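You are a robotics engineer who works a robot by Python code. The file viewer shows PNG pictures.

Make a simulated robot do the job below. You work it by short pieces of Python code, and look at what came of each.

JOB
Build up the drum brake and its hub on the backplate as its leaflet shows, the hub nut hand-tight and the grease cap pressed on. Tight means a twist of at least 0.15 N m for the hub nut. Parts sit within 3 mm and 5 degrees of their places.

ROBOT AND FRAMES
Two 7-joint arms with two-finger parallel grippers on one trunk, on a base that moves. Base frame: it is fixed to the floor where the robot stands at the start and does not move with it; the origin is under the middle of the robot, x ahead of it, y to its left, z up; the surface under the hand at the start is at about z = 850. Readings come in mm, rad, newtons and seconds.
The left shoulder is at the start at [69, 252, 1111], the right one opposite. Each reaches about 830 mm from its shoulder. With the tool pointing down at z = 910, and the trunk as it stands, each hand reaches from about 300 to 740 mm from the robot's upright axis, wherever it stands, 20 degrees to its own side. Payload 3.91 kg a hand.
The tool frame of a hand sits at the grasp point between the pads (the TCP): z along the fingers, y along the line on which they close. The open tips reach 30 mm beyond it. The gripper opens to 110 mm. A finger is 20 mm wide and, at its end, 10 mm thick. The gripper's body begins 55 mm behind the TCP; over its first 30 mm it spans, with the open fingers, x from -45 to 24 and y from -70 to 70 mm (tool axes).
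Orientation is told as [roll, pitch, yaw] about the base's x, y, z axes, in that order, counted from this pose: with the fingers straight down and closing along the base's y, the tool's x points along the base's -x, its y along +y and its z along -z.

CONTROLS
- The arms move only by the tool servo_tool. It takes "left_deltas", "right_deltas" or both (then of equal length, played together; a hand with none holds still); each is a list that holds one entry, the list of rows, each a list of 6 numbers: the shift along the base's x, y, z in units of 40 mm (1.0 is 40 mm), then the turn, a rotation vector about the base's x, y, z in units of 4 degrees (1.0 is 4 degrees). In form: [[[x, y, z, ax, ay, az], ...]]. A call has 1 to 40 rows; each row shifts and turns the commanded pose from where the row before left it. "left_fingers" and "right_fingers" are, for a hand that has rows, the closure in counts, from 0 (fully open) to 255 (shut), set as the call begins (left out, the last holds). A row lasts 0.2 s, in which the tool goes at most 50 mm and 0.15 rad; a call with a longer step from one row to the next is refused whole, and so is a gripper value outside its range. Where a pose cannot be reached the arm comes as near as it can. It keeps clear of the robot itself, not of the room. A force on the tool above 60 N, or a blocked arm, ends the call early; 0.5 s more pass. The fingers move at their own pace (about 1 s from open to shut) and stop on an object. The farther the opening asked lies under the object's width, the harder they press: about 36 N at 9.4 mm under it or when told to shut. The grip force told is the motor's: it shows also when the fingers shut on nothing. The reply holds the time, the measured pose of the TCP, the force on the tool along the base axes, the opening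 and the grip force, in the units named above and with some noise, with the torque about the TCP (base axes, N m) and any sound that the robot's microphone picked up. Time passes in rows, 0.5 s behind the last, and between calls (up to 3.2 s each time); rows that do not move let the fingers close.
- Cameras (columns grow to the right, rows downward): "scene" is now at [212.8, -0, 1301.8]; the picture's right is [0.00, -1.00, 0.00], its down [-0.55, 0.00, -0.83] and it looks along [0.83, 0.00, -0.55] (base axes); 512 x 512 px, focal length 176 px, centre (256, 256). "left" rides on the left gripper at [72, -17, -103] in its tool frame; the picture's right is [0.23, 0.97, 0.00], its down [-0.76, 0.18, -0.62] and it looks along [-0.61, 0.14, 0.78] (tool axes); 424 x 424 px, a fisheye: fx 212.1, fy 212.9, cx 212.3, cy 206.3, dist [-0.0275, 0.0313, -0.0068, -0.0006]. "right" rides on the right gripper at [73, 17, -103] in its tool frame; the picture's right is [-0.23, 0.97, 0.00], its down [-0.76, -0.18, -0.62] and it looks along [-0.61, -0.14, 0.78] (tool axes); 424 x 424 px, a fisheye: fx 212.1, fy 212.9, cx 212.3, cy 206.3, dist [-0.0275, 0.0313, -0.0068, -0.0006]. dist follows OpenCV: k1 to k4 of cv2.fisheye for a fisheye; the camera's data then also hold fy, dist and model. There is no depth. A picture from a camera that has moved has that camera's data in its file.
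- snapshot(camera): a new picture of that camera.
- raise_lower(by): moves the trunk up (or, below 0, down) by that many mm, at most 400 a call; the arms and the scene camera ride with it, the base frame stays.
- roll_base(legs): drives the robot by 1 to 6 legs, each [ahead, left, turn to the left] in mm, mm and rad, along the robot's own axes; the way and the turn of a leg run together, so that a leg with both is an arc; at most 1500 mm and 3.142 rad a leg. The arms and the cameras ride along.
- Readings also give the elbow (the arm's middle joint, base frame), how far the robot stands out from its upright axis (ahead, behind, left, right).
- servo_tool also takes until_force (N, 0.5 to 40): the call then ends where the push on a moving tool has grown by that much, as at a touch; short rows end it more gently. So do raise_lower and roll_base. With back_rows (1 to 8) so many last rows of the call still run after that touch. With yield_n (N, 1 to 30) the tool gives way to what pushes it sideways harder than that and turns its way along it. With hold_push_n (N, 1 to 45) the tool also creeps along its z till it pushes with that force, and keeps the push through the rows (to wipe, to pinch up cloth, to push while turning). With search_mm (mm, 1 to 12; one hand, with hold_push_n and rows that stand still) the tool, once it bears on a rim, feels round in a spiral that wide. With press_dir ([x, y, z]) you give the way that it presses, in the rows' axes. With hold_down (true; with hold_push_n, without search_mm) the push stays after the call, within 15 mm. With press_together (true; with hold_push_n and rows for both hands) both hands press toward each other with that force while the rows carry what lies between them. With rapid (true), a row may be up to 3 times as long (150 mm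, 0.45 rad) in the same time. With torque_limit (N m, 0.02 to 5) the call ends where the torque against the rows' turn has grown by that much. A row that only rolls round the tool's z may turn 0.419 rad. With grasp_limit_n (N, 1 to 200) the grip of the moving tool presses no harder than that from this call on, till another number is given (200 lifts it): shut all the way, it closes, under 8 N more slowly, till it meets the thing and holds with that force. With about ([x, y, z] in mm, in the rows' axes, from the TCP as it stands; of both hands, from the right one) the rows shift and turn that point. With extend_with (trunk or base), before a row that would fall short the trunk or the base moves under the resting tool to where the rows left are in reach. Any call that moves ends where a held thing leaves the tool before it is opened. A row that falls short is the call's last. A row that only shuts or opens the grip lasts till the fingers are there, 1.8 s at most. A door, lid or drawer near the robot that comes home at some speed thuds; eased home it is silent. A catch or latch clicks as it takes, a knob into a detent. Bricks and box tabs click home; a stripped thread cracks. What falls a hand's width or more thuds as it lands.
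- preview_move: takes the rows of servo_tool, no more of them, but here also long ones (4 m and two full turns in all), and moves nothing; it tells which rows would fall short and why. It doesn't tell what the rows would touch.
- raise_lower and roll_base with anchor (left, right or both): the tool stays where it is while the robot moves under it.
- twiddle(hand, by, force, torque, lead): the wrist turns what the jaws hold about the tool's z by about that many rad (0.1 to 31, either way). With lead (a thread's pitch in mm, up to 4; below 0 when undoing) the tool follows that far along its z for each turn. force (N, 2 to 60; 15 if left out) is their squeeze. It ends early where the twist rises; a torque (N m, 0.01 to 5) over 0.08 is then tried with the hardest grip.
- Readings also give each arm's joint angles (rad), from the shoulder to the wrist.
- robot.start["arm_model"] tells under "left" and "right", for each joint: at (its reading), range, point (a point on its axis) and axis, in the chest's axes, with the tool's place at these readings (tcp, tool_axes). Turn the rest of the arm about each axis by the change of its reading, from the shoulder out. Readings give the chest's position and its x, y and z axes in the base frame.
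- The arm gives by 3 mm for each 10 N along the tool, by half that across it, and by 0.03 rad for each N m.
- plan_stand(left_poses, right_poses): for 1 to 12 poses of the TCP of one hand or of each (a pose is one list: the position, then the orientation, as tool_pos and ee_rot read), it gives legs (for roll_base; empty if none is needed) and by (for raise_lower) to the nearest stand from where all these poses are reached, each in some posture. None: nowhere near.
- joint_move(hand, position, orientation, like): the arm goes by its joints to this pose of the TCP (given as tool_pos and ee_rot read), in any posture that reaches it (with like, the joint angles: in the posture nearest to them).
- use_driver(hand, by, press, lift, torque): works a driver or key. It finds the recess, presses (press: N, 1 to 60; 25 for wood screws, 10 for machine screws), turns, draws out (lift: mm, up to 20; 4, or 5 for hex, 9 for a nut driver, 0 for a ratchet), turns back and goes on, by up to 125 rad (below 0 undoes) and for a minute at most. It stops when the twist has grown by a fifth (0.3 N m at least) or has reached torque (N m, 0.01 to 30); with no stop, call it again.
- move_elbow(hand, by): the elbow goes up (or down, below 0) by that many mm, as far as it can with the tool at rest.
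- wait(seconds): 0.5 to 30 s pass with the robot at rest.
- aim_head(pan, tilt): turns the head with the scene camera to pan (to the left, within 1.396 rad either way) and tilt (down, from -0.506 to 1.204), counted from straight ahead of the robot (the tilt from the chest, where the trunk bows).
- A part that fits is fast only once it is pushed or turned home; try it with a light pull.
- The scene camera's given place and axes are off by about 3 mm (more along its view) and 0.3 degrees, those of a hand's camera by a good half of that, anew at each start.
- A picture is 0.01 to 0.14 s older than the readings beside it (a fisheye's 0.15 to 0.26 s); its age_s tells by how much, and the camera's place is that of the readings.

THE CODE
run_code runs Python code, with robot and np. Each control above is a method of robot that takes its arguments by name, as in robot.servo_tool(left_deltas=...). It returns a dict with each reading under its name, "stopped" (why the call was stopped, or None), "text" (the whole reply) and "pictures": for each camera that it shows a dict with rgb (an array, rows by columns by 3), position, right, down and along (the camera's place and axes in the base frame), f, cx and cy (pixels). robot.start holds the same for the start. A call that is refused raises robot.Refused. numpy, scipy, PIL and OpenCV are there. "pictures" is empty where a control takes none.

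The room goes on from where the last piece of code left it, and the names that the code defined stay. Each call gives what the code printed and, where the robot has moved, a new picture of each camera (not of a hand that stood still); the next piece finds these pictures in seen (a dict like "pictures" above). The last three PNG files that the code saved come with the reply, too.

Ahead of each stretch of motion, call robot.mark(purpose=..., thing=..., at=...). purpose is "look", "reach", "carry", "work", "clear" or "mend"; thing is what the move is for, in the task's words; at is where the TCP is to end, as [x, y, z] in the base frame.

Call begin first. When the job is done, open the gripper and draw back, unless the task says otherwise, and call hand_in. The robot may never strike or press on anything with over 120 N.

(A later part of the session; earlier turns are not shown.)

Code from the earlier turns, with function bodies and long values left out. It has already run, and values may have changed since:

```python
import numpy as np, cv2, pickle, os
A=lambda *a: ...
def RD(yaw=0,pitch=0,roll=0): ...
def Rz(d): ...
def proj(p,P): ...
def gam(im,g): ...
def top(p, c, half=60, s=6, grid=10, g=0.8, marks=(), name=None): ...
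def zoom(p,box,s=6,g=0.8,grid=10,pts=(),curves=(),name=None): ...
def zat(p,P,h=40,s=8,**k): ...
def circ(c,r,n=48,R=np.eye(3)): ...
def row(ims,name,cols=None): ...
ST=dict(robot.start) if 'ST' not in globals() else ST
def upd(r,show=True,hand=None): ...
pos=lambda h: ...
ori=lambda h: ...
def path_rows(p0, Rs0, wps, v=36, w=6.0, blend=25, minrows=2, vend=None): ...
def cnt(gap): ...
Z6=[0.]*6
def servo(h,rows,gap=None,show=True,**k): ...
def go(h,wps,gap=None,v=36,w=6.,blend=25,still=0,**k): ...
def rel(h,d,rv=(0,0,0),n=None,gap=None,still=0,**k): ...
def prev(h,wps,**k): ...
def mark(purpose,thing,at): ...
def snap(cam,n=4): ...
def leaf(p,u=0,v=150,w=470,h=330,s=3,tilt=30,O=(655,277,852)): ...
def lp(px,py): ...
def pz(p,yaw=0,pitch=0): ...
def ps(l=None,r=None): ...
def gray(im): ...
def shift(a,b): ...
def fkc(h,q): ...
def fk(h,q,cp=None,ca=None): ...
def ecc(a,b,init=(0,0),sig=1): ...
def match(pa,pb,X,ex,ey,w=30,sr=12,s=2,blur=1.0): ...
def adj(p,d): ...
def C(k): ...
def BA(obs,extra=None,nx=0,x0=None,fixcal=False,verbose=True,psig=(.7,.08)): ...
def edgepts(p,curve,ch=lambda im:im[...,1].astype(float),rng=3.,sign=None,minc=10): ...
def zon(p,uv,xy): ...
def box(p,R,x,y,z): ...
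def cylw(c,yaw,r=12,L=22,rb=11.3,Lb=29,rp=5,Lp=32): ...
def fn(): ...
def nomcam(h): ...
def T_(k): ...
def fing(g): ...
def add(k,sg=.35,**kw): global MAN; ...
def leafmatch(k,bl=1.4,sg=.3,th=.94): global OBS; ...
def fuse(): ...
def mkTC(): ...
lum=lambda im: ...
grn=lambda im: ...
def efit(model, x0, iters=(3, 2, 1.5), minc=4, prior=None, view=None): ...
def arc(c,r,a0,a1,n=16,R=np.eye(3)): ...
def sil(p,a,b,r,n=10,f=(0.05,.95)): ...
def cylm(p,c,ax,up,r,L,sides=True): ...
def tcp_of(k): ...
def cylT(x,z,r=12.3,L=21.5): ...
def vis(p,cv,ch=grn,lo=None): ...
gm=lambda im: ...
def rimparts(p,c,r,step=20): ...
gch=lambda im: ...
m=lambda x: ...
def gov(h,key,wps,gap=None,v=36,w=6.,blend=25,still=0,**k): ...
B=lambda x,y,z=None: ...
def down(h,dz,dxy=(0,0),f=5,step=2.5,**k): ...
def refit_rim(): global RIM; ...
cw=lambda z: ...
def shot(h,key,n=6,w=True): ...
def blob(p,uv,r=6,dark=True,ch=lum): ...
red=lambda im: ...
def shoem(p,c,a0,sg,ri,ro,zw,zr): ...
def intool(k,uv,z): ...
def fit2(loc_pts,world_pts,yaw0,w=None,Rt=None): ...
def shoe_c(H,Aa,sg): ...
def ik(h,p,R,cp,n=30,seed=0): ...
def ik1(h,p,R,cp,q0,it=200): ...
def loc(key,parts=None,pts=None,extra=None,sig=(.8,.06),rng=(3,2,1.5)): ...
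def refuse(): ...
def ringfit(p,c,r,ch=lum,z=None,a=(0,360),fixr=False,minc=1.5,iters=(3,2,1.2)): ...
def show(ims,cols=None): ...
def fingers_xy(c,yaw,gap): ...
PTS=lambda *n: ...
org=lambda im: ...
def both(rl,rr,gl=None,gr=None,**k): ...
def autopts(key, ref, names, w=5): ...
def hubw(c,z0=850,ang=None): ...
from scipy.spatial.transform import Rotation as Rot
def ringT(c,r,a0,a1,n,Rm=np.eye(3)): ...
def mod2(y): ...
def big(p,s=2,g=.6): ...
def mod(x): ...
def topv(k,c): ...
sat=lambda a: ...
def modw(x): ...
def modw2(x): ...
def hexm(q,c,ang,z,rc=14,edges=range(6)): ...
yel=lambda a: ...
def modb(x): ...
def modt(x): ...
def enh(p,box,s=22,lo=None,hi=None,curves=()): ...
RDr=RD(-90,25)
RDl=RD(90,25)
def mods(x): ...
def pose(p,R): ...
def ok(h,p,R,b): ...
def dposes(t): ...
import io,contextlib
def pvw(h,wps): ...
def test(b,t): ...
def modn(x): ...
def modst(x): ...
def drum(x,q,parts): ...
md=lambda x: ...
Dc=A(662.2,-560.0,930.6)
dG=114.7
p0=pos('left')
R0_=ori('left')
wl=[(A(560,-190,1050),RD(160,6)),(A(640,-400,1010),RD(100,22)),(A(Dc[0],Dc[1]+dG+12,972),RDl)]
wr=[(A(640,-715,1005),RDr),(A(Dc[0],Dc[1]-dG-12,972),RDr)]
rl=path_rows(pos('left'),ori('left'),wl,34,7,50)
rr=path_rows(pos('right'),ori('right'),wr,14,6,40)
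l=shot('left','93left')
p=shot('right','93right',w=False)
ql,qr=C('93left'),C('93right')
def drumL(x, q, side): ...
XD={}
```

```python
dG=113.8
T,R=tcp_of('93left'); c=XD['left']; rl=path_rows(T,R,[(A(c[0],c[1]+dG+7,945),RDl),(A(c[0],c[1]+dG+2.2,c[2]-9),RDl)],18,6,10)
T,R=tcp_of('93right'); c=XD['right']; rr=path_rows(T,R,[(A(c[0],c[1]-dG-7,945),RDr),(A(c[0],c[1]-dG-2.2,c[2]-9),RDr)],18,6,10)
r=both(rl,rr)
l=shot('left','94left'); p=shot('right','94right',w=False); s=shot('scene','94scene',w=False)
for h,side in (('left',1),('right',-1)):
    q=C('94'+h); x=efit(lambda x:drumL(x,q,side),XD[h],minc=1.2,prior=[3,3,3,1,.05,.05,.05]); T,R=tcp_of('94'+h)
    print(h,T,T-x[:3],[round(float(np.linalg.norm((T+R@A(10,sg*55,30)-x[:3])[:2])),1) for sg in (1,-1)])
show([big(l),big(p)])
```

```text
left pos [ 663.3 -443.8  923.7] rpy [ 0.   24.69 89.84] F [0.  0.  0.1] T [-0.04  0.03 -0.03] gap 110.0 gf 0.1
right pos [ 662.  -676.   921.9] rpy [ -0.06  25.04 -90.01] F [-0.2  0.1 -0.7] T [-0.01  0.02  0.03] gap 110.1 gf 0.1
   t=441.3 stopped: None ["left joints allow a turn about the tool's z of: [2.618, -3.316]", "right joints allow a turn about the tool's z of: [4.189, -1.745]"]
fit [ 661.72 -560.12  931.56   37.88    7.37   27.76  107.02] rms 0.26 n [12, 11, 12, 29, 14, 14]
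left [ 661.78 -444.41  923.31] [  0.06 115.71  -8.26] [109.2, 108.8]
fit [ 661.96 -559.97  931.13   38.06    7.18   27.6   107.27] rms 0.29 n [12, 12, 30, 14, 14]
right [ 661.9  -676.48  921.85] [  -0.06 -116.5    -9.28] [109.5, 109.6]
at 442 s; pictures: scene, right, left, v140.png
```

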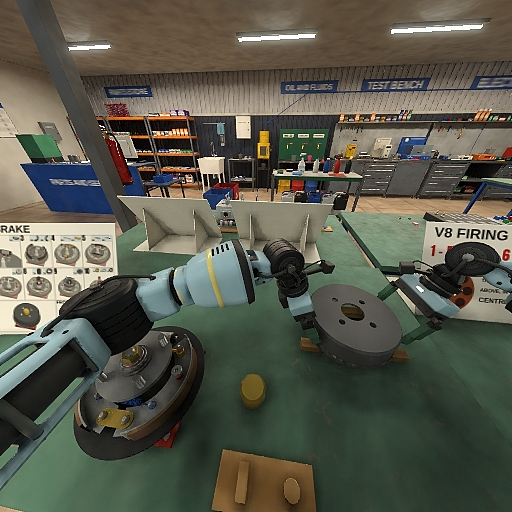

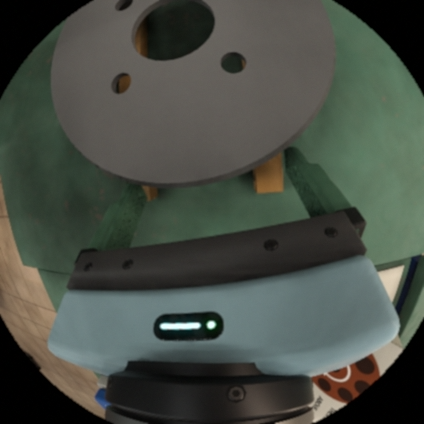

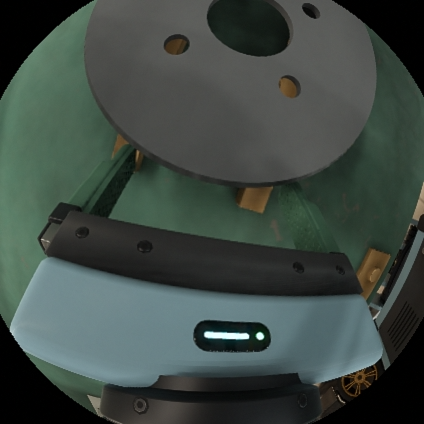

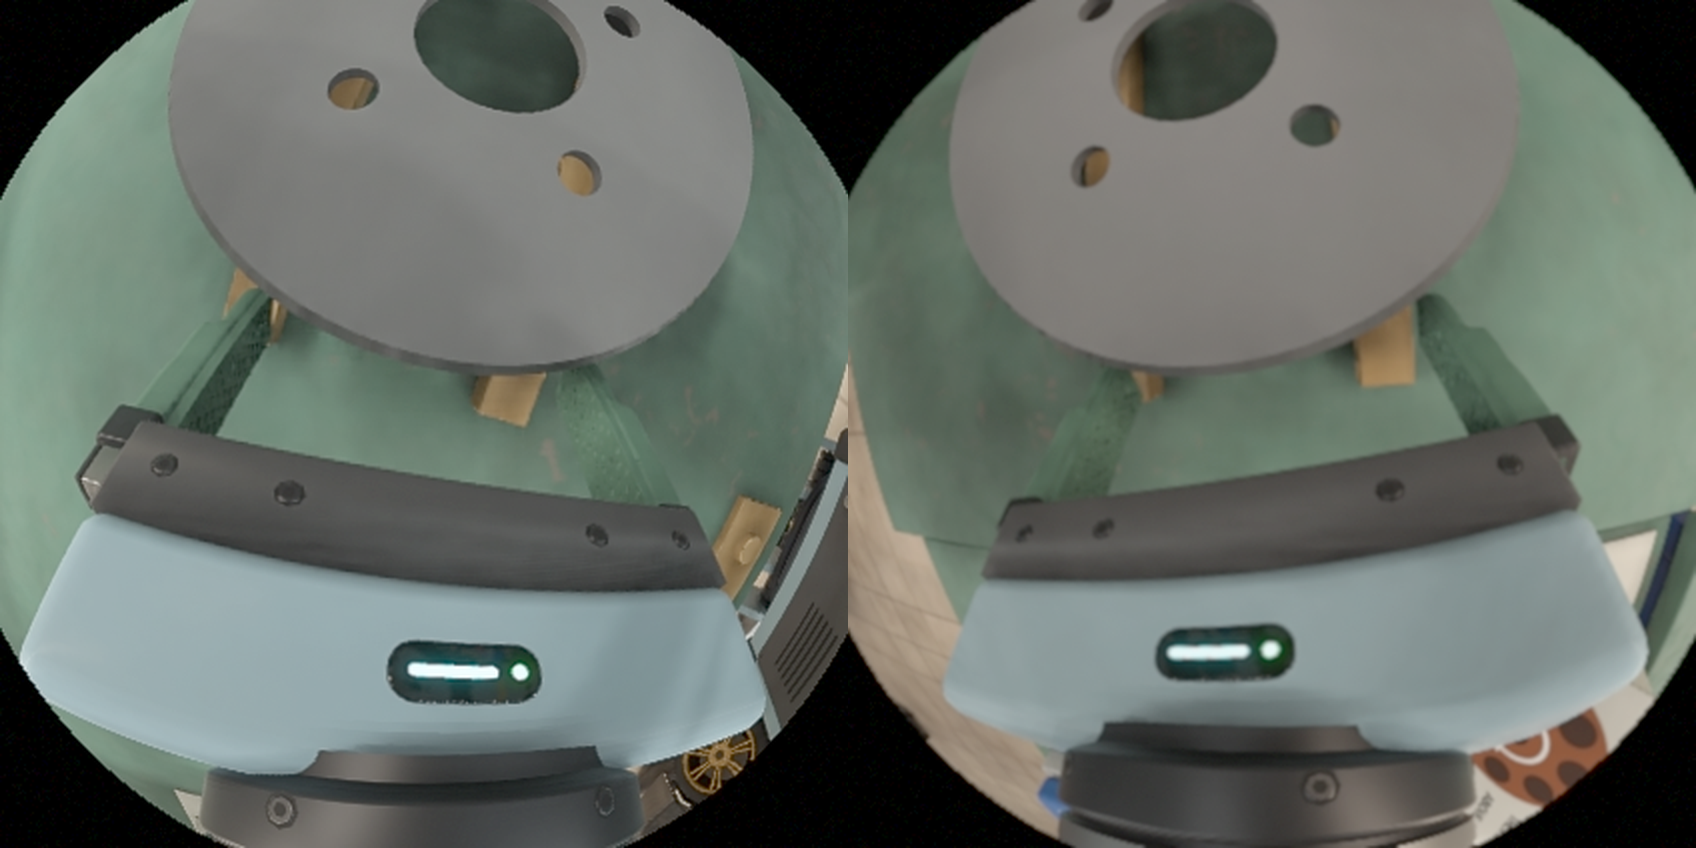

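```python
mark('carry','drum',[528.4,-204,956])
def carry(rows,F=42,**k):
    ab=(pos('left')-pos('right'))/2
    rows=[[float(v) for v in r_] for r_ in rows]
    r=robot.servo_tool(left_deltas=[rows],right_deltas=[rows],hold_push_n=F,press_together=True,about=[float(v) for v in ab],**k); upd(r); return r
r=carry([Z6]*5)
print('\n'.join(x for x in r['text'].split('\n') if not x.startswith(('chest','stands','trunk','head'))))
l=shot('left','95left'); p=shot('right','95right',w=False)
print(ST['left_mean force'],ST['right_mean force'],ST['left_wrist_torque'],ST['right_wrist_torque'],ST['left_finger_gap'],ST['right_finger_gap'])
show([big(l),big(p)])
```

```text
left pos [ 665.3 -445.9  923.7] rpy [ 0.46 22.   89.38] F [-8.1 41.5  3.3] T [ 0.91  0.14 -0.56] gap 110.1 gf 0.4
right pos [ 662.6 -673.3  923.1] rpy [  0.11  22.63 -90.36] F [  2.4 -37.2   1.1] T [-0.88 -0.03  0.32] gap 110.1 gf 0.1
   t=443.0 stopped: None ["left joints allow a turn about the tool's z of: [2.618, -3.316]", "right joints allow a turn about the tool's z of: [4.189, -1.92]"]
clock: 443.0
left_tool_pos: [665.3, -445.9, 923.7]
left_ee_rot: [0.008, 0.384, 1.56]
left_contact_force: [-8.1, 41.5, 3.3]
left_mean force: [-5.91, 27.45, 2.91]
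left_wrist_torque: [0.91, 0.14, -0.56]
left_finger_gap: 110.1
left_gripper_force: 0.4
left_joint angles: [1.925, -0.016, -1.403, 1.293, -1.641, 1.326, -0.309]
left_elbow: [551.3, -93.0, 1066.5]
right_tool_pos: [662.6, -673.3, 923.1]
right_ee_rot: [0.002, 0.395, -1.577]
right_contact_force: [2.4, -37.2, 1.1]
right_mean force: [1.43, -24.0, 1.06]
right_wrist_torque: [-0.88, -0.03, 0.32]
right_finger_gap: 110.1
right_gripper_force: 0.1
right_joint angles: [1.967, 1.192, -1.477, 1.66, -1.255, 1.391, -1.127]
right_elbow: [371.7, -858.1, 1098.5]
left joints allow a turn about the tool's z of: [2.618, -3.316]
right joints allow a turn about the tool's z of: [4.189, -1.92]
robot x, y, heading: [151.1, -314.6, 0.002]
[-7.83, 41.99, 4.55] [2.44, -38.29, 0.51] [0.9, 0.11, -0.56] [-0.95, -0.06, 0.34] 110.1 110.1
at 444 s; pictures: scene, v141.png
```

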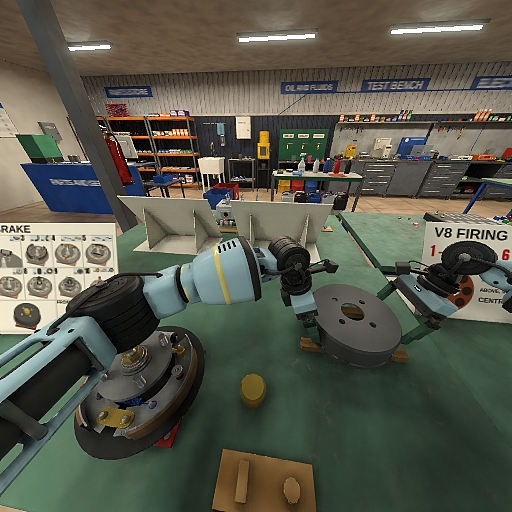

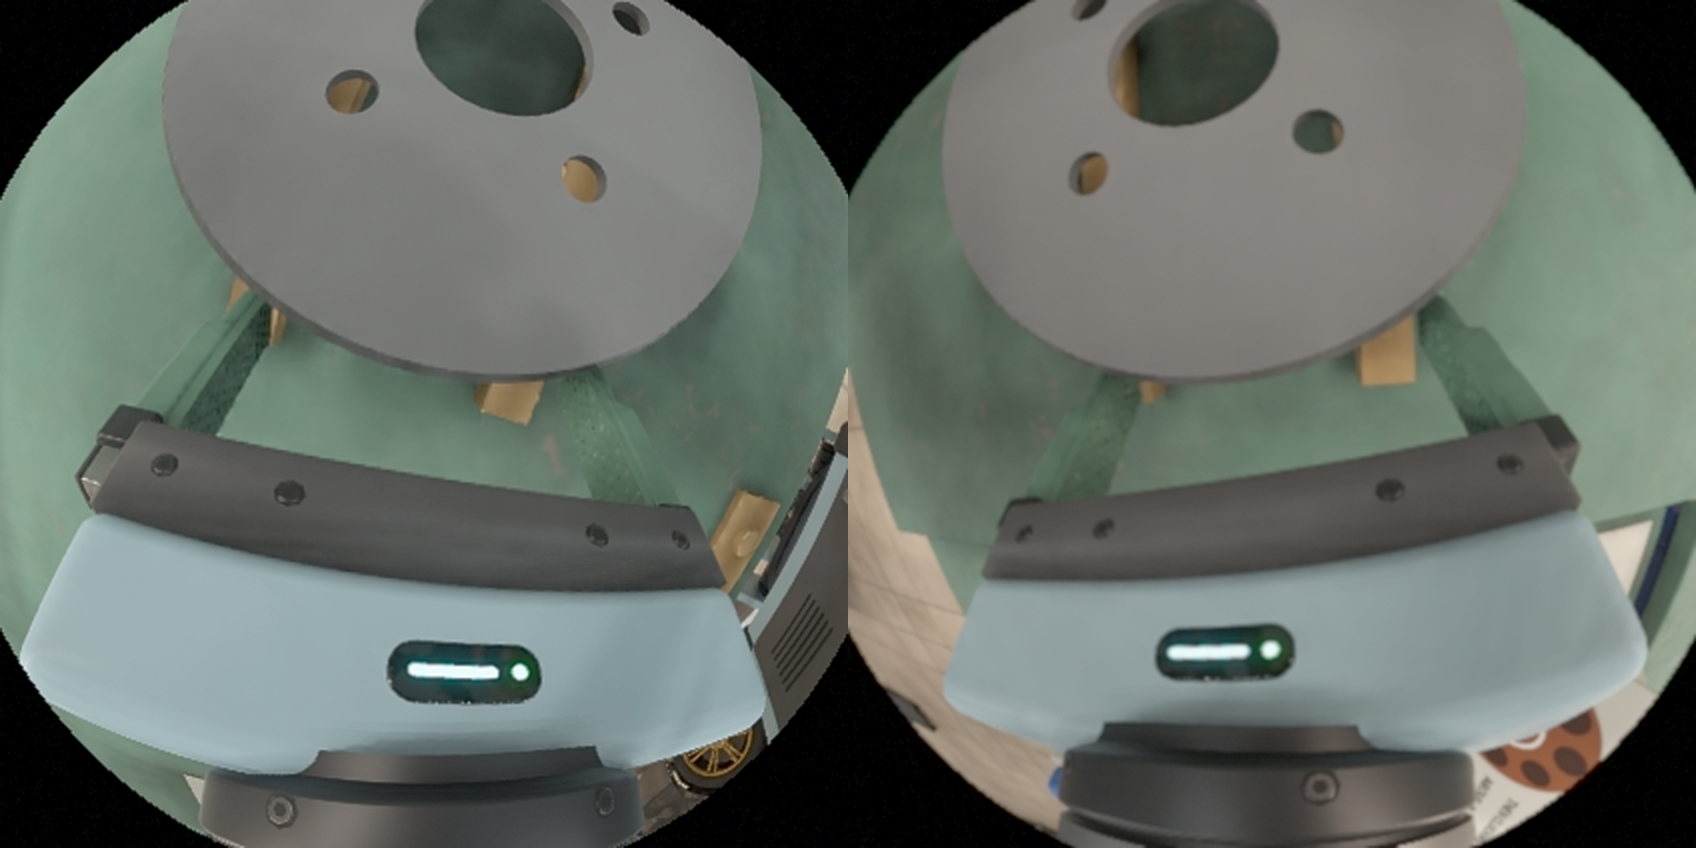

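```python
r=carry([[0,0,d/40,0,0,0] for d in (2,3,4,4,3)])
l=shot('left','96left'); p=shot('right','96right',w=False); s=shot('scene','96scene',w=False)
print(ST['left_mean force'],ST['right_mean force'],ST['left_wrist_torque'],ST['right_wrist_torque'],pos('left'),pos('right'))
def drumT(x,q,side,sets=(0,1,2)):
    # full pose: centre of top face, rotation vector in degrees
    c=A(x[:3]); Rm=Rot.from_rotvec(np.radians([x[3],x[4],0])).as_matrix(); o=[]; a0=90*side
    for k in range(4):
        an=x[5]+90*k; h=c+Rm@(50*A(np.cos(np.radians(an)),np.sin(np.radians(an)),0))
        v=q['position']-h; av=np.degrees(np.arctan2(v[1],v[0]))
        if k in VIS[side]: o.append((q,ringT(h,7.2,av-100,av+100,12,Rm),lum,0))
    o.append((q,ringT(c,27.6,a0-80,a0+80,30,Rm),lum,0))
    o+=[(q,ringT(c-Rm@A(0,0,4),107.15,a0+b0,a0+b0+35,14,Rm),gm,0) for b0 in (-85,50)]
    return o
VIS={1:(0,1),-1:(2,3)}
DT={}
for key in ('95','96'):
  for h,side in (('left',1),('right',-1)):
    q=C(key+h); T,R=tcp_of(key+h); c0=T+A(0,-side*113,8)
    x=efit(lambda x:drumT(x,q,side),[c0[0],c0[1],c0[2],0,0,38],minc=1.2,iters=(6,3,2,1.5))
    DT[key+h]=(R.T@(x[:3]-T),R.T@Rot.from_rotvec(np.radians([x[3],x[4],0])).as_matrix()@Rz(x[5])); print(key,h,'in tool',DT[key+h][0])
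show([big(l),big(p)])
```

```text
left pos [ 667.6 -449.1  928.4] rpy [ 0.34 20.68 89.04] F [ -3.1  40.1 -16.1] T [ 1.3  -0.06 -0.84] gap 110.1 gf 0.1
right pos [ 663.1 -674.1  929.2] rpy [ -0.69  21.6  -91.16] F [  2.7 -39.3 -16.5] T [-1.28  0.06  0.08] gap 110.1 gf 0.3
   t=445.0 stopped: None ["left joints allow a turn about the tool's z of: [2.618, -3.316]", "right joints allow a turn about the tool's z of: [4.189, -1.92]"]
[-2.68, 40.47, -16.96] [2.68, -40.32, -16.8] [1.29, -0.1, -0.88] [-1.31, 0.04, 0.05] [ 667.5 -449.   928.2] [ 663.  -674.   929.2]
fit [ 662.13 -559.89  931.03   -0.29    0.32   37.84] rms 0.37 n [12, 12, 30, 14, 14]
95 left in tool [107.99   0.12  35.16]
fit [ 662.08 -560.09  931.62    0.2    -0.12   37.73] rms 0.21 n [12, 12, 30, 14, 14]
95 right in tool [108.11   0.17  35.51]
fit [ 665.04 -560.56  935.62   -1.37    1.13   37.14] rms 0.36 n [12, 11, 30, 14, 14]
96 left in tool [107.81  -0.38  32.22]
fit [ 665.15 -560.3   935.08   -0.78    0.83   37.23] rms 0.27 n [12, 12, 30, 14, 14]
96 right in tool [107.98   0.27  35.97]
at 446 s; pictures: scene, right, left, v142.png
```

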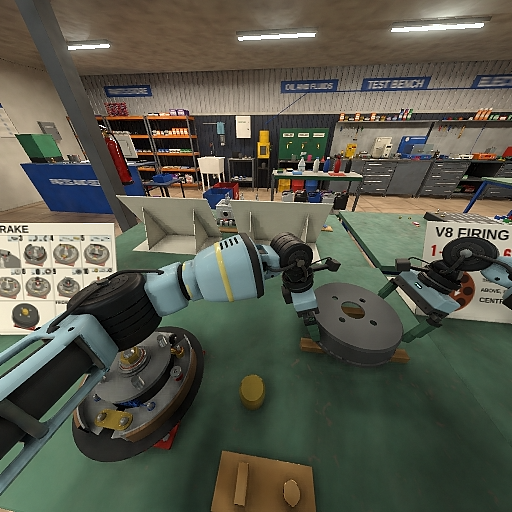

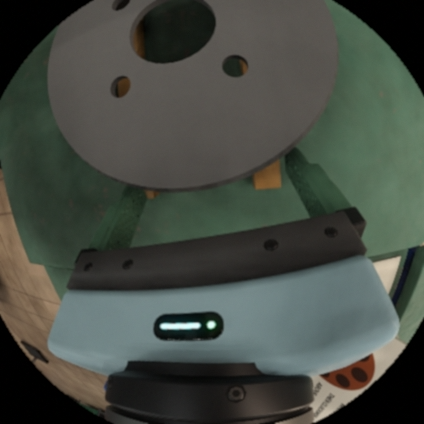

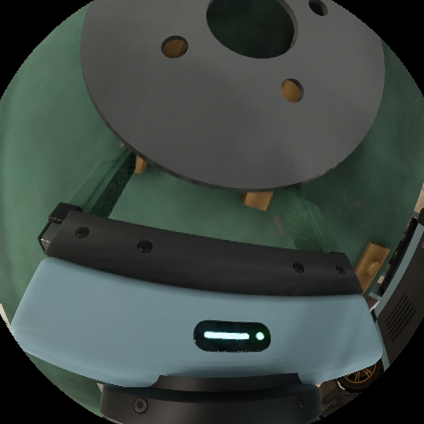

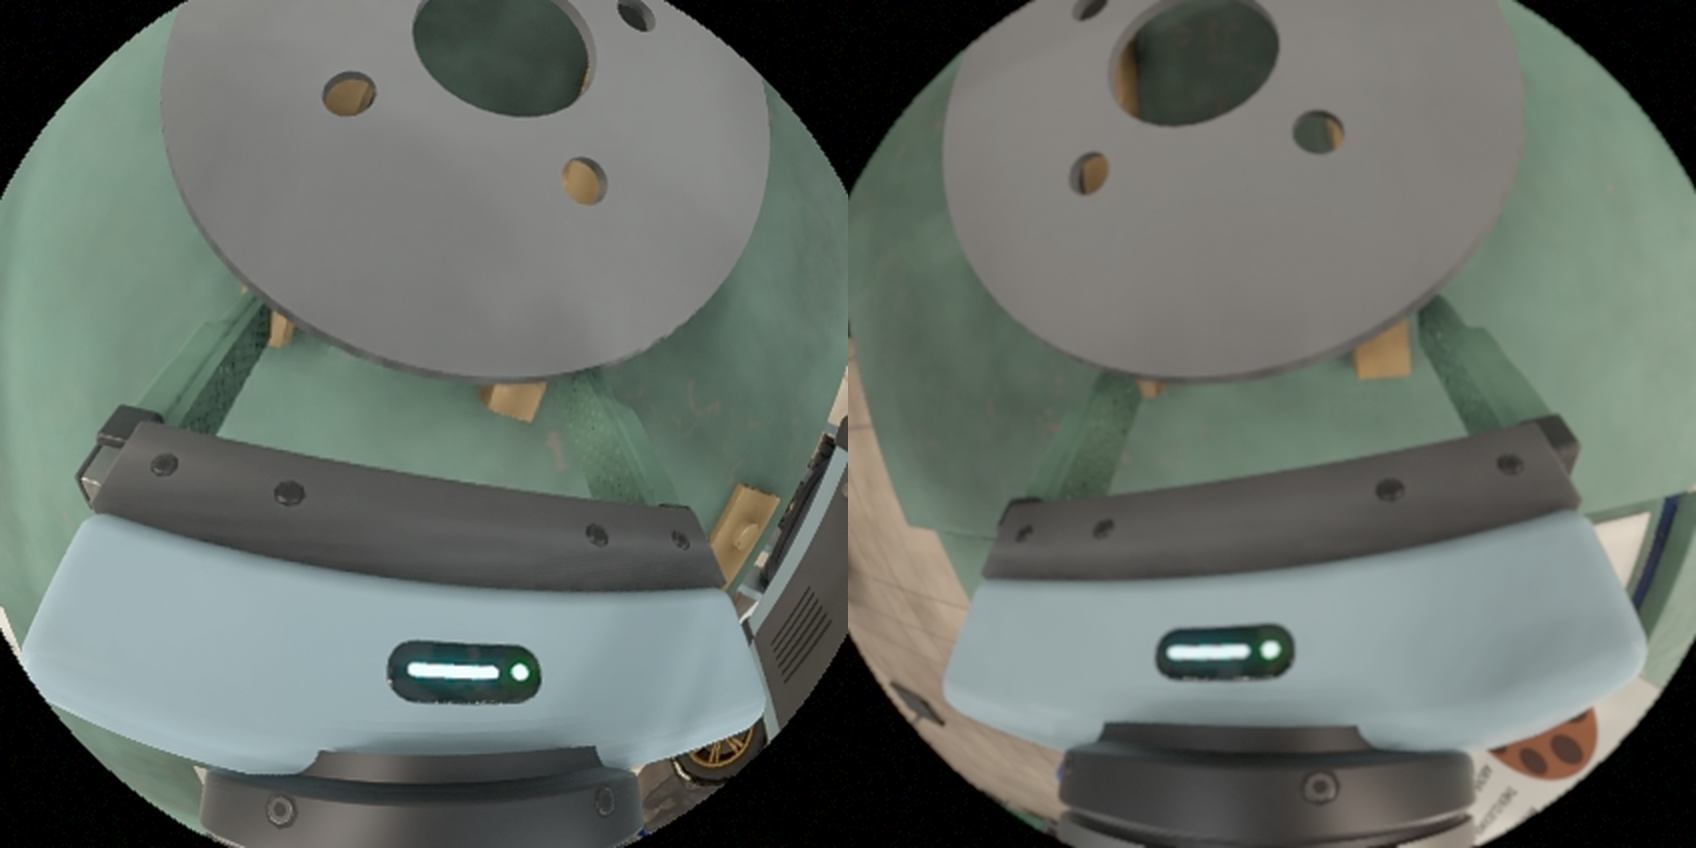

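```python
upd(robot.wait(seconds=2),False)
def drumpose(key,verbose=True):
    out={}
    for h,side in (('left',1),('right',-1)):
        q=C(key+h); T,R=tcp_of(key+h); d0=DT['96'+h]; c0=T+R@d0[0]; M=R@d0[1]; n=M[:,2]
        x0=[c0[0],c0[1],c0[2],np.degrees(-n[1]),np.degrees(n[0]),np.degrees(np.arctan2(M[1,0],M[0,0]))]
        with contextlib.redirect_stdout(io.StringIO()):
            x=efit(lambda x:drumT(x,q,side),x0,minc=1.2,iters=(6,3,2,1.5))
        DT[key+h]=(R.T@(x[:3]-T),R.T@Rot.from_rotvec(np.radians([x[3],x[4],0])).as_matrix()@Rz(x[5])); out[h]=x
        cz=[(np.linalg.inv(R@DT[key+h][1])@(T+R@A(10,sg*55,30)-x[:3]))[2] for sg in (1,-1)]
        if verbose: print(key,h,x,'in tool',DT[key+h][0],'contacts below top',np.round(cz,1))
    return out
l=shot('left','97left',w=False); p=shot('right','97right',w=False)
drumpose('95');drumpose('96');drumpose('97'); print(ST['left_mean force'],ST['right_mean force'],pos('left'),pos('right'))
```

```text
95 left [ 662.14 -559.89  931.03   -0.29    0.32   37.84] in tool [108.     0.11  35.16] contacts below top [-31.1 -31.3]
95 right [ 662.08 -560.09  931.63    0.21   -0.12   37.73] in tool [108.11   0.18  35.5 ] contacts below top [-31.8 -31.9]
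96 left [ 665.04 -560.56  935.62   -1.37    1.13   37.14] in tool [107.81  -0.38  32.22] contacts below top [-30.9 -29.3]
96 right [ 665.14 -560.3   935.07   -0.78    0.83   37.23] in tool [107.98   0.27  35.97] contacts below top [-31.6 -31.8]
97 left [ 665.12 -560.26  935.15   -1.51    1.11   37.25] in tool [107.81  -0.41  31.94] contacts below top [-30.8 -29.1]
97 right [ 665.13 -560.19  934.44   -1.15    0.84   37.27] in tool [107.91   0.25  36.31] contacts below top [-31.9 -32.1]
[-2.79, 40.47, -17.24] [2.49, -40.25, -16.37] [ 667.2 -448.6  927.5] [ 663.  -673.9  928.9]
at 448 s; pictures: scene
```

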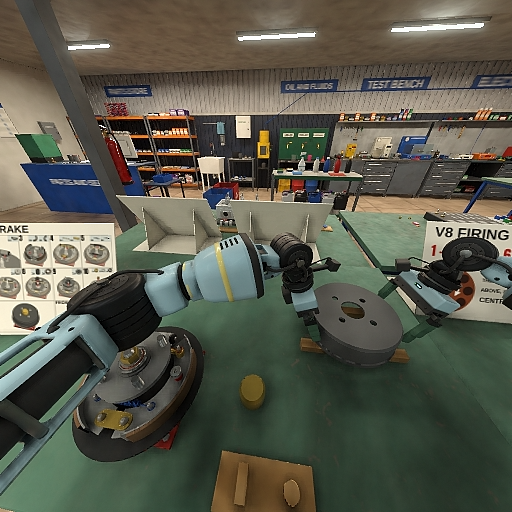

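```python
c0=A(665.1,-560.2,934.8)
rowsC=path_rows(c0,np.eye(3),[(A(657,-540,1000),np.eye(3)),(A(592,-335,1068),np.eye(3)),(A(528.4,-90.1,1068),np.eye(3))],22,6,70)
rowsC=np.array(rowsC); print(len(rowsC),np.round(np.linalg.norm(rowsC[:,:3],axis=1)*40))
# ease in and out over four rows
cum=np.vstack([np.zeros(6),np.cumsum(rowsC,0)]); sl=np.r_[0,np.cumsum(np.linalg.norm(rowsC[:,:3],axis=1))]
n=32; vprof=np.minimum(1,np.minimum(np.arange(1,n+1)/5,np.arange(n,0,-1)/5)); sn=np.r_[0,np.cumsum(vprof)]/vprof.sum()*sl[-1]
rowsC=np.diff(np.c_[[np.interp(sn,sl,cum[:,i]) for i in range(6)]].T,axis=0); print(np.round(np.linalg.norm(rowsC[:,:3],axis=1)*40),rowsC.sum(0)*40)
print(robot.preview_move(left_deltas=[rowsC.tolist()+[[0,0,-1,0,0,0]]*3],right_deltas=[rowsC.tolist()+[[0,0,-1,0,0,0]]*3])['text'])
```

```text
27 [ 5. 16. 21. 20. 20. 20. 21. 22. 22. 22. 22. 22. 22. 22. 22. 22. 22. 22. 22. 22. 22. 22. 22. 22. 22. 16.  5.]
[ 4.  8. 11. 15. 19. 19. 19. 19. 19. 19. 19. 19. 19. 19. 19. 19. 19. 19. 19. 19. 19. 19. 19. 19. 19. 19. 19. 19. 15. 12.  8.  4.] [-136.7  470.1  133.2    0.     0.     0. ]
every row is in reach
at 448 s; pictures: scene
```

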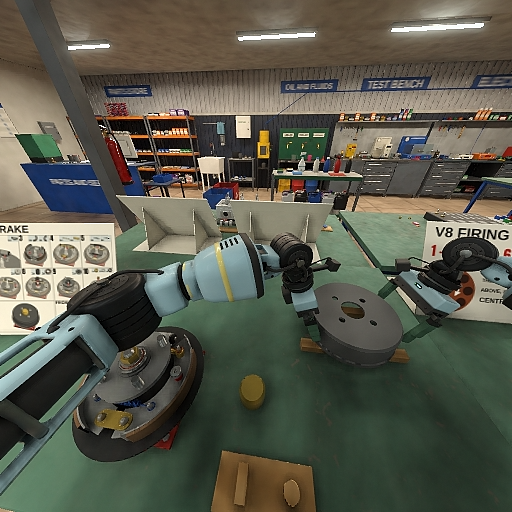

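```python
r=carry(rowsC,F=44)
l=shot('left','98left'); p=shot('right','98right',w=False); s=shot('scene','98scene',w=False)
print(ST['left_mean force'],ST['right_mean force'],ST['left_wrist_torque'],ST['right_wrist_torque'])
o=drumpose('98')
show([big(l),big(p)])
show([zoom(s,(30,230,260,480),s=5)])
```

```text
left pos [ 525.8  -56.5 1074.1] rpy [-0.52 28.13 90.3 ] F [-0.8 15.  -0.5] T [-2.05 -0.18  0.2 ] gap 110.0 gf 0.0
right pos [ 526.1 -121.5 1073.2] rpy [ -0.29  28.53 -90.87] F [  0.2 -14.8   0.1] T [ 2.1   0.18 -0.24] gap 110.1 gf 0.1
   t=454.3 stopped: None ["left joints allow a turn about the tool's z of: [2.618, -3.491]", "right joints allow a turn about the tool's z of: [3.142, -3.142]"]
[-0.47, 14.49, -0.05] [0.97, -14.22, 0.14] [-2.11, -0.08, 0.21] [2.08, 0.12, -0.27]
98 left [ 526.83 -167.91 1092.83   -2.54    0.57   41.24] in tool [106.53  -0.56  36.33] contacts below top [-37.1 -35.2]
98 right [ 534.88  -23.93 1122.11   19.62  -10.03   32.52] in tool [108.81   8.18   2.95] contacts below top [-48.9 -30.1]
at 455 s; pictures: scene, right, left, v143.png, v144.png
```

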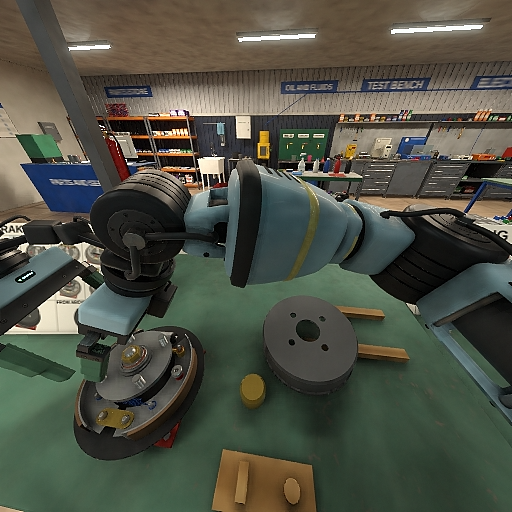

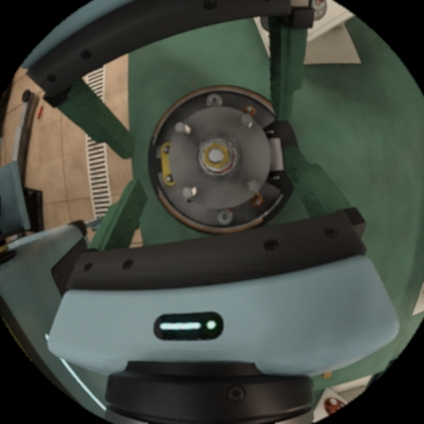

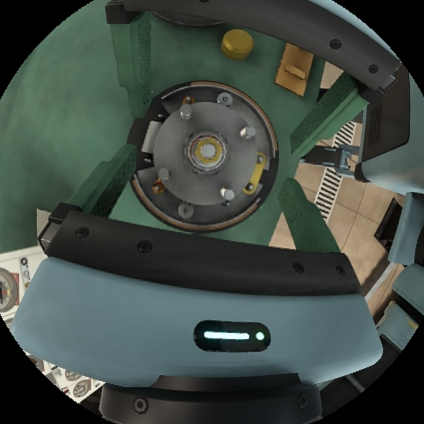

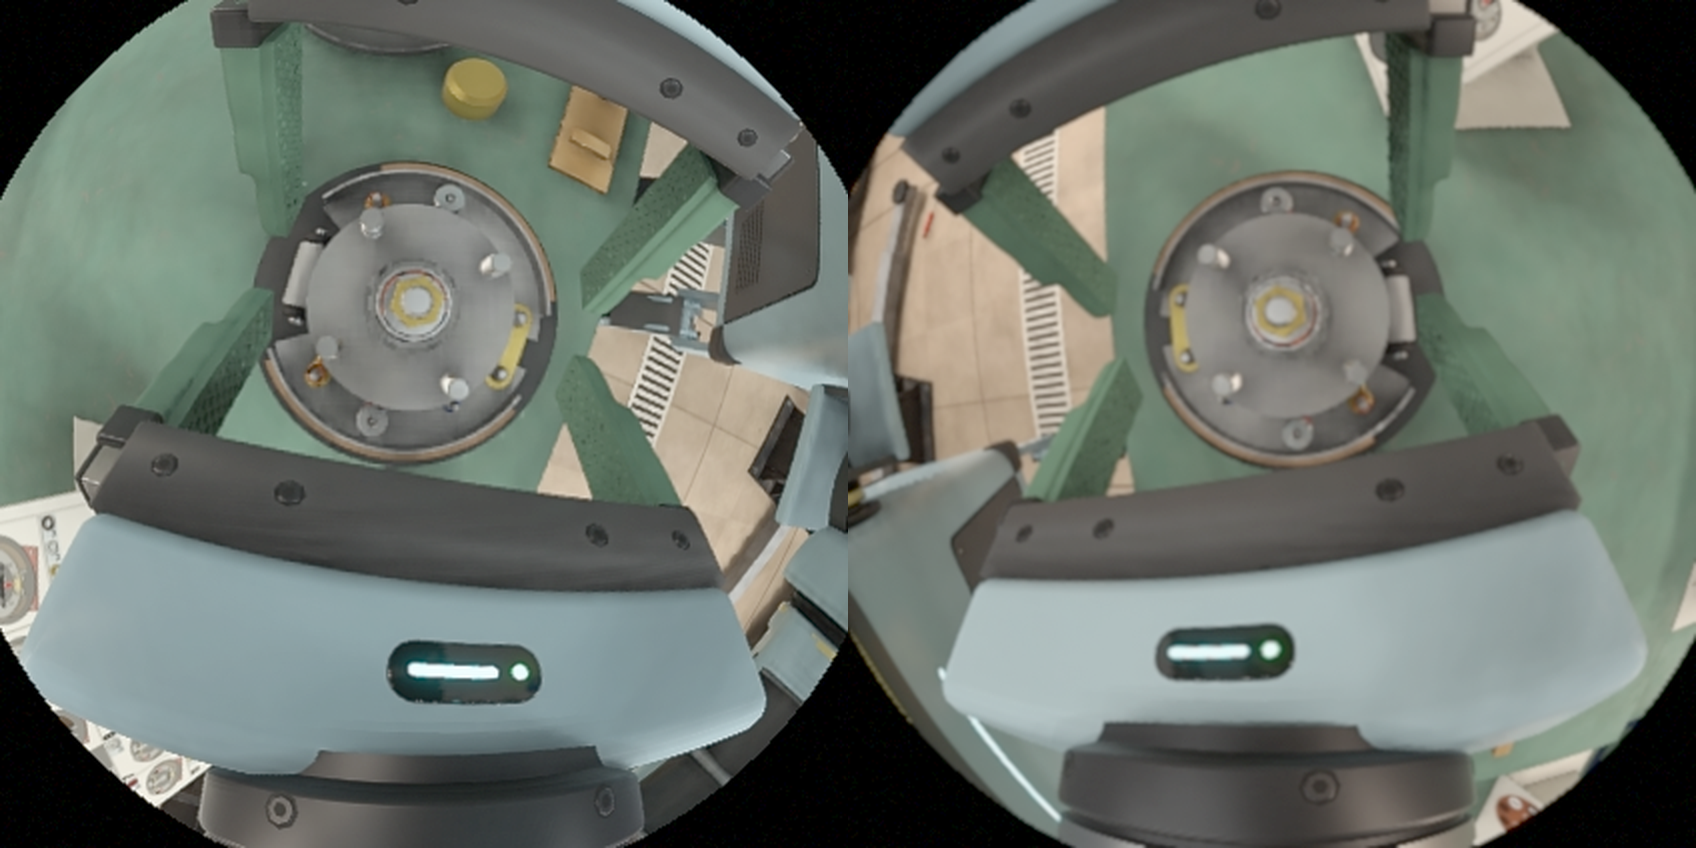

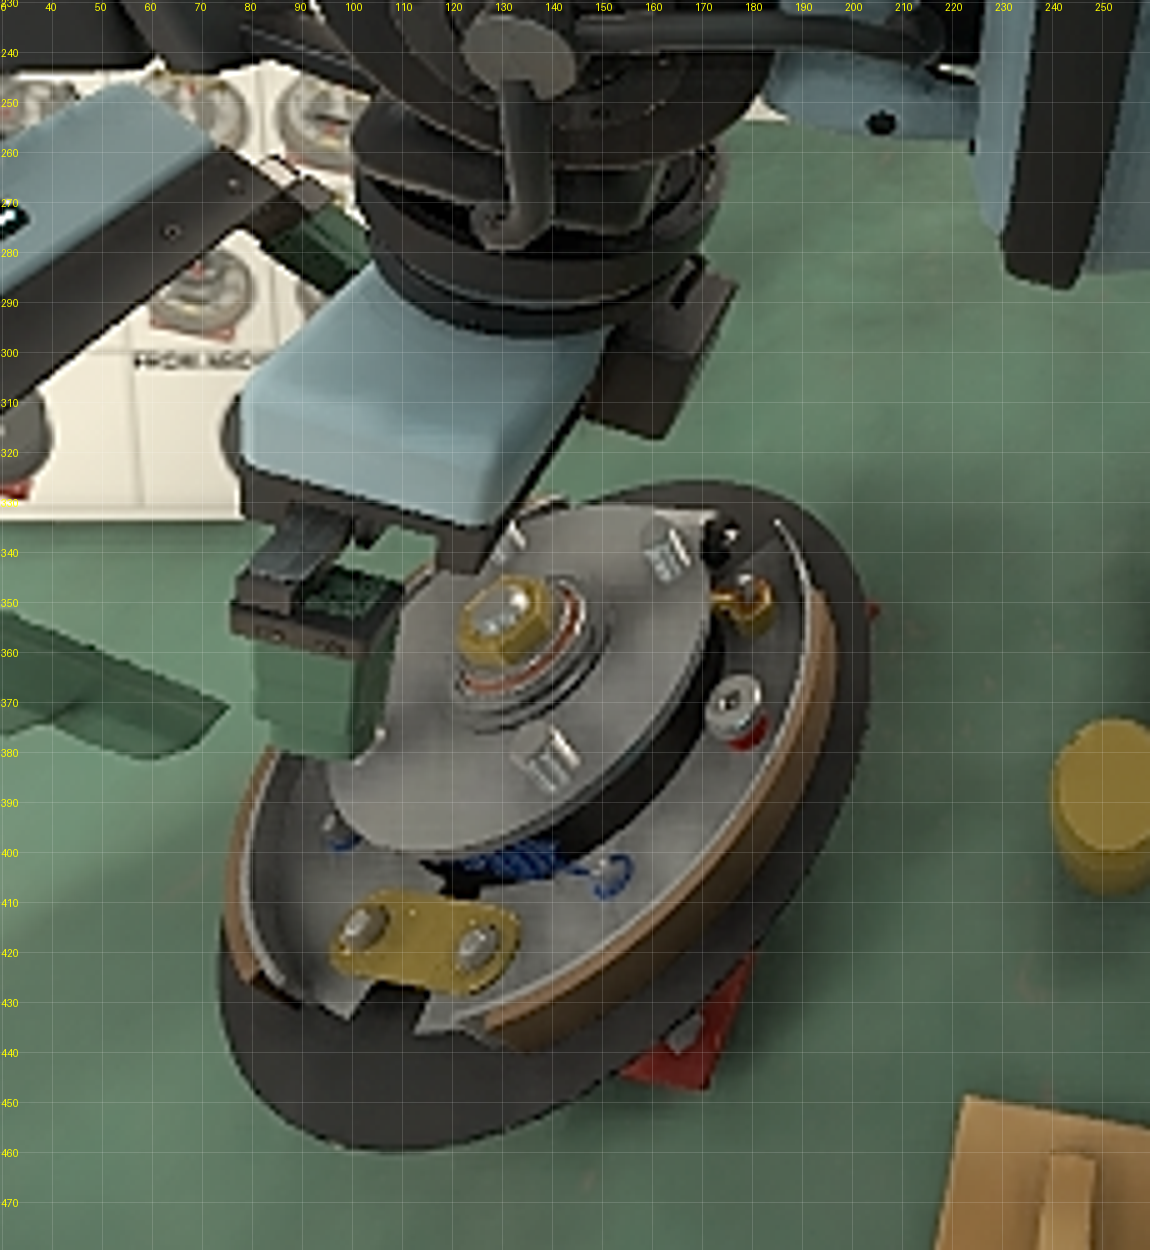

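```python
print(r['text'])
mark('mend','drum',[526,-190,1074])
r=both([[0,.25,0,0,0,0],[0,.3,0,0,0,0]],[[0,-.5,0,0,0,0],[0,-1,0,0,0,0],[0,-.5,0,0,0,0]])
s=shot('scene','99scene'); l=shot('left','99left',w=False); p=shot('right','99right',w=False)
print(ST['left_mean force'],ST['right_mean force'])
show([zoom(s,(225,275,425,425),s=9)])
```

```text
clock: 454.3
left_tool_pos: [525.8, -56.5, 1074.1]
left_ee_rot: [-0.009, 0.491, 1.576]
left_contact_force: [-0.8, 15.0, -0.5]
left_wrist_torque: [-2.05, -0.18, 0.2]
left_finger_gap: 110.0
left_gripper_force: 0.0
left_joint angles: [1.861, 1.234, -0.867, 2.211, -1.068, 1.583, -0.501]
left_elbow: [354.0, 248.6, 1103.9]
right_tool_pos: [526.1, -121.5, 1073.2]
right_ee_rot: [-0.005, 0.498, -1.586]
right_contact_force: [0.2, -14.8, 0.1]
right_wrist_torque: [2.1, 0.18, -0.24]
right_finger_gap: 110.1
right_gripper_force: 0.1
right_joint angles: [2.271, -0.051, -1.377, 1.642, -1.44, 1.244, 0.182]
right_elbow: [545.6, -518.0, 1181.0]
left joints allow a turn about the tool's z of: [2.618, -3.491]
right joints allow a turn about the tool's z of: [3.142, -3.142]
trunk travel left (down, up): [-376.0, 138.0]
robot x, y, heading: [151.1, -314.6, 0.002]
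stands out: [457.0, 299.0, 634.0, 310.0]
chest position: [204.1, -309.0, 1121.6]
chest axes: [[0.8762, 0.0026, -0.482], [-0.0031, 1.0, -0.0002], [0.482, 0.0016, 0.8762]]
head pan, tilt: [0.0, 0.585]
left pos [ 526.9  -39.  1073. ] rpy [ 0.06 24.64 89.78] F [-0.2 -0.5  0.3] T [-0.02  0.    0.  ] gap 110.0 gf 0.1
right pos [ 523.9 -198.8 1074. ] rpy [  0.06  25.21 -89.95] F [-0.3 -0.2  0.1] T [-0.01  0.02 -0.04] gap 110.1 gf 0.1
   t=455.9 stopped: None ["left joints allow a turn about the tool's z of: [2.618, -3.491]", "right joints allow a turn about the tool's z of: [3.316, -3.142]"]
[-0.2, 0.12, -0.13] [0.29, 0.06, 0.12]
at 456 s; pictures: scene, right, left, v145.png
```

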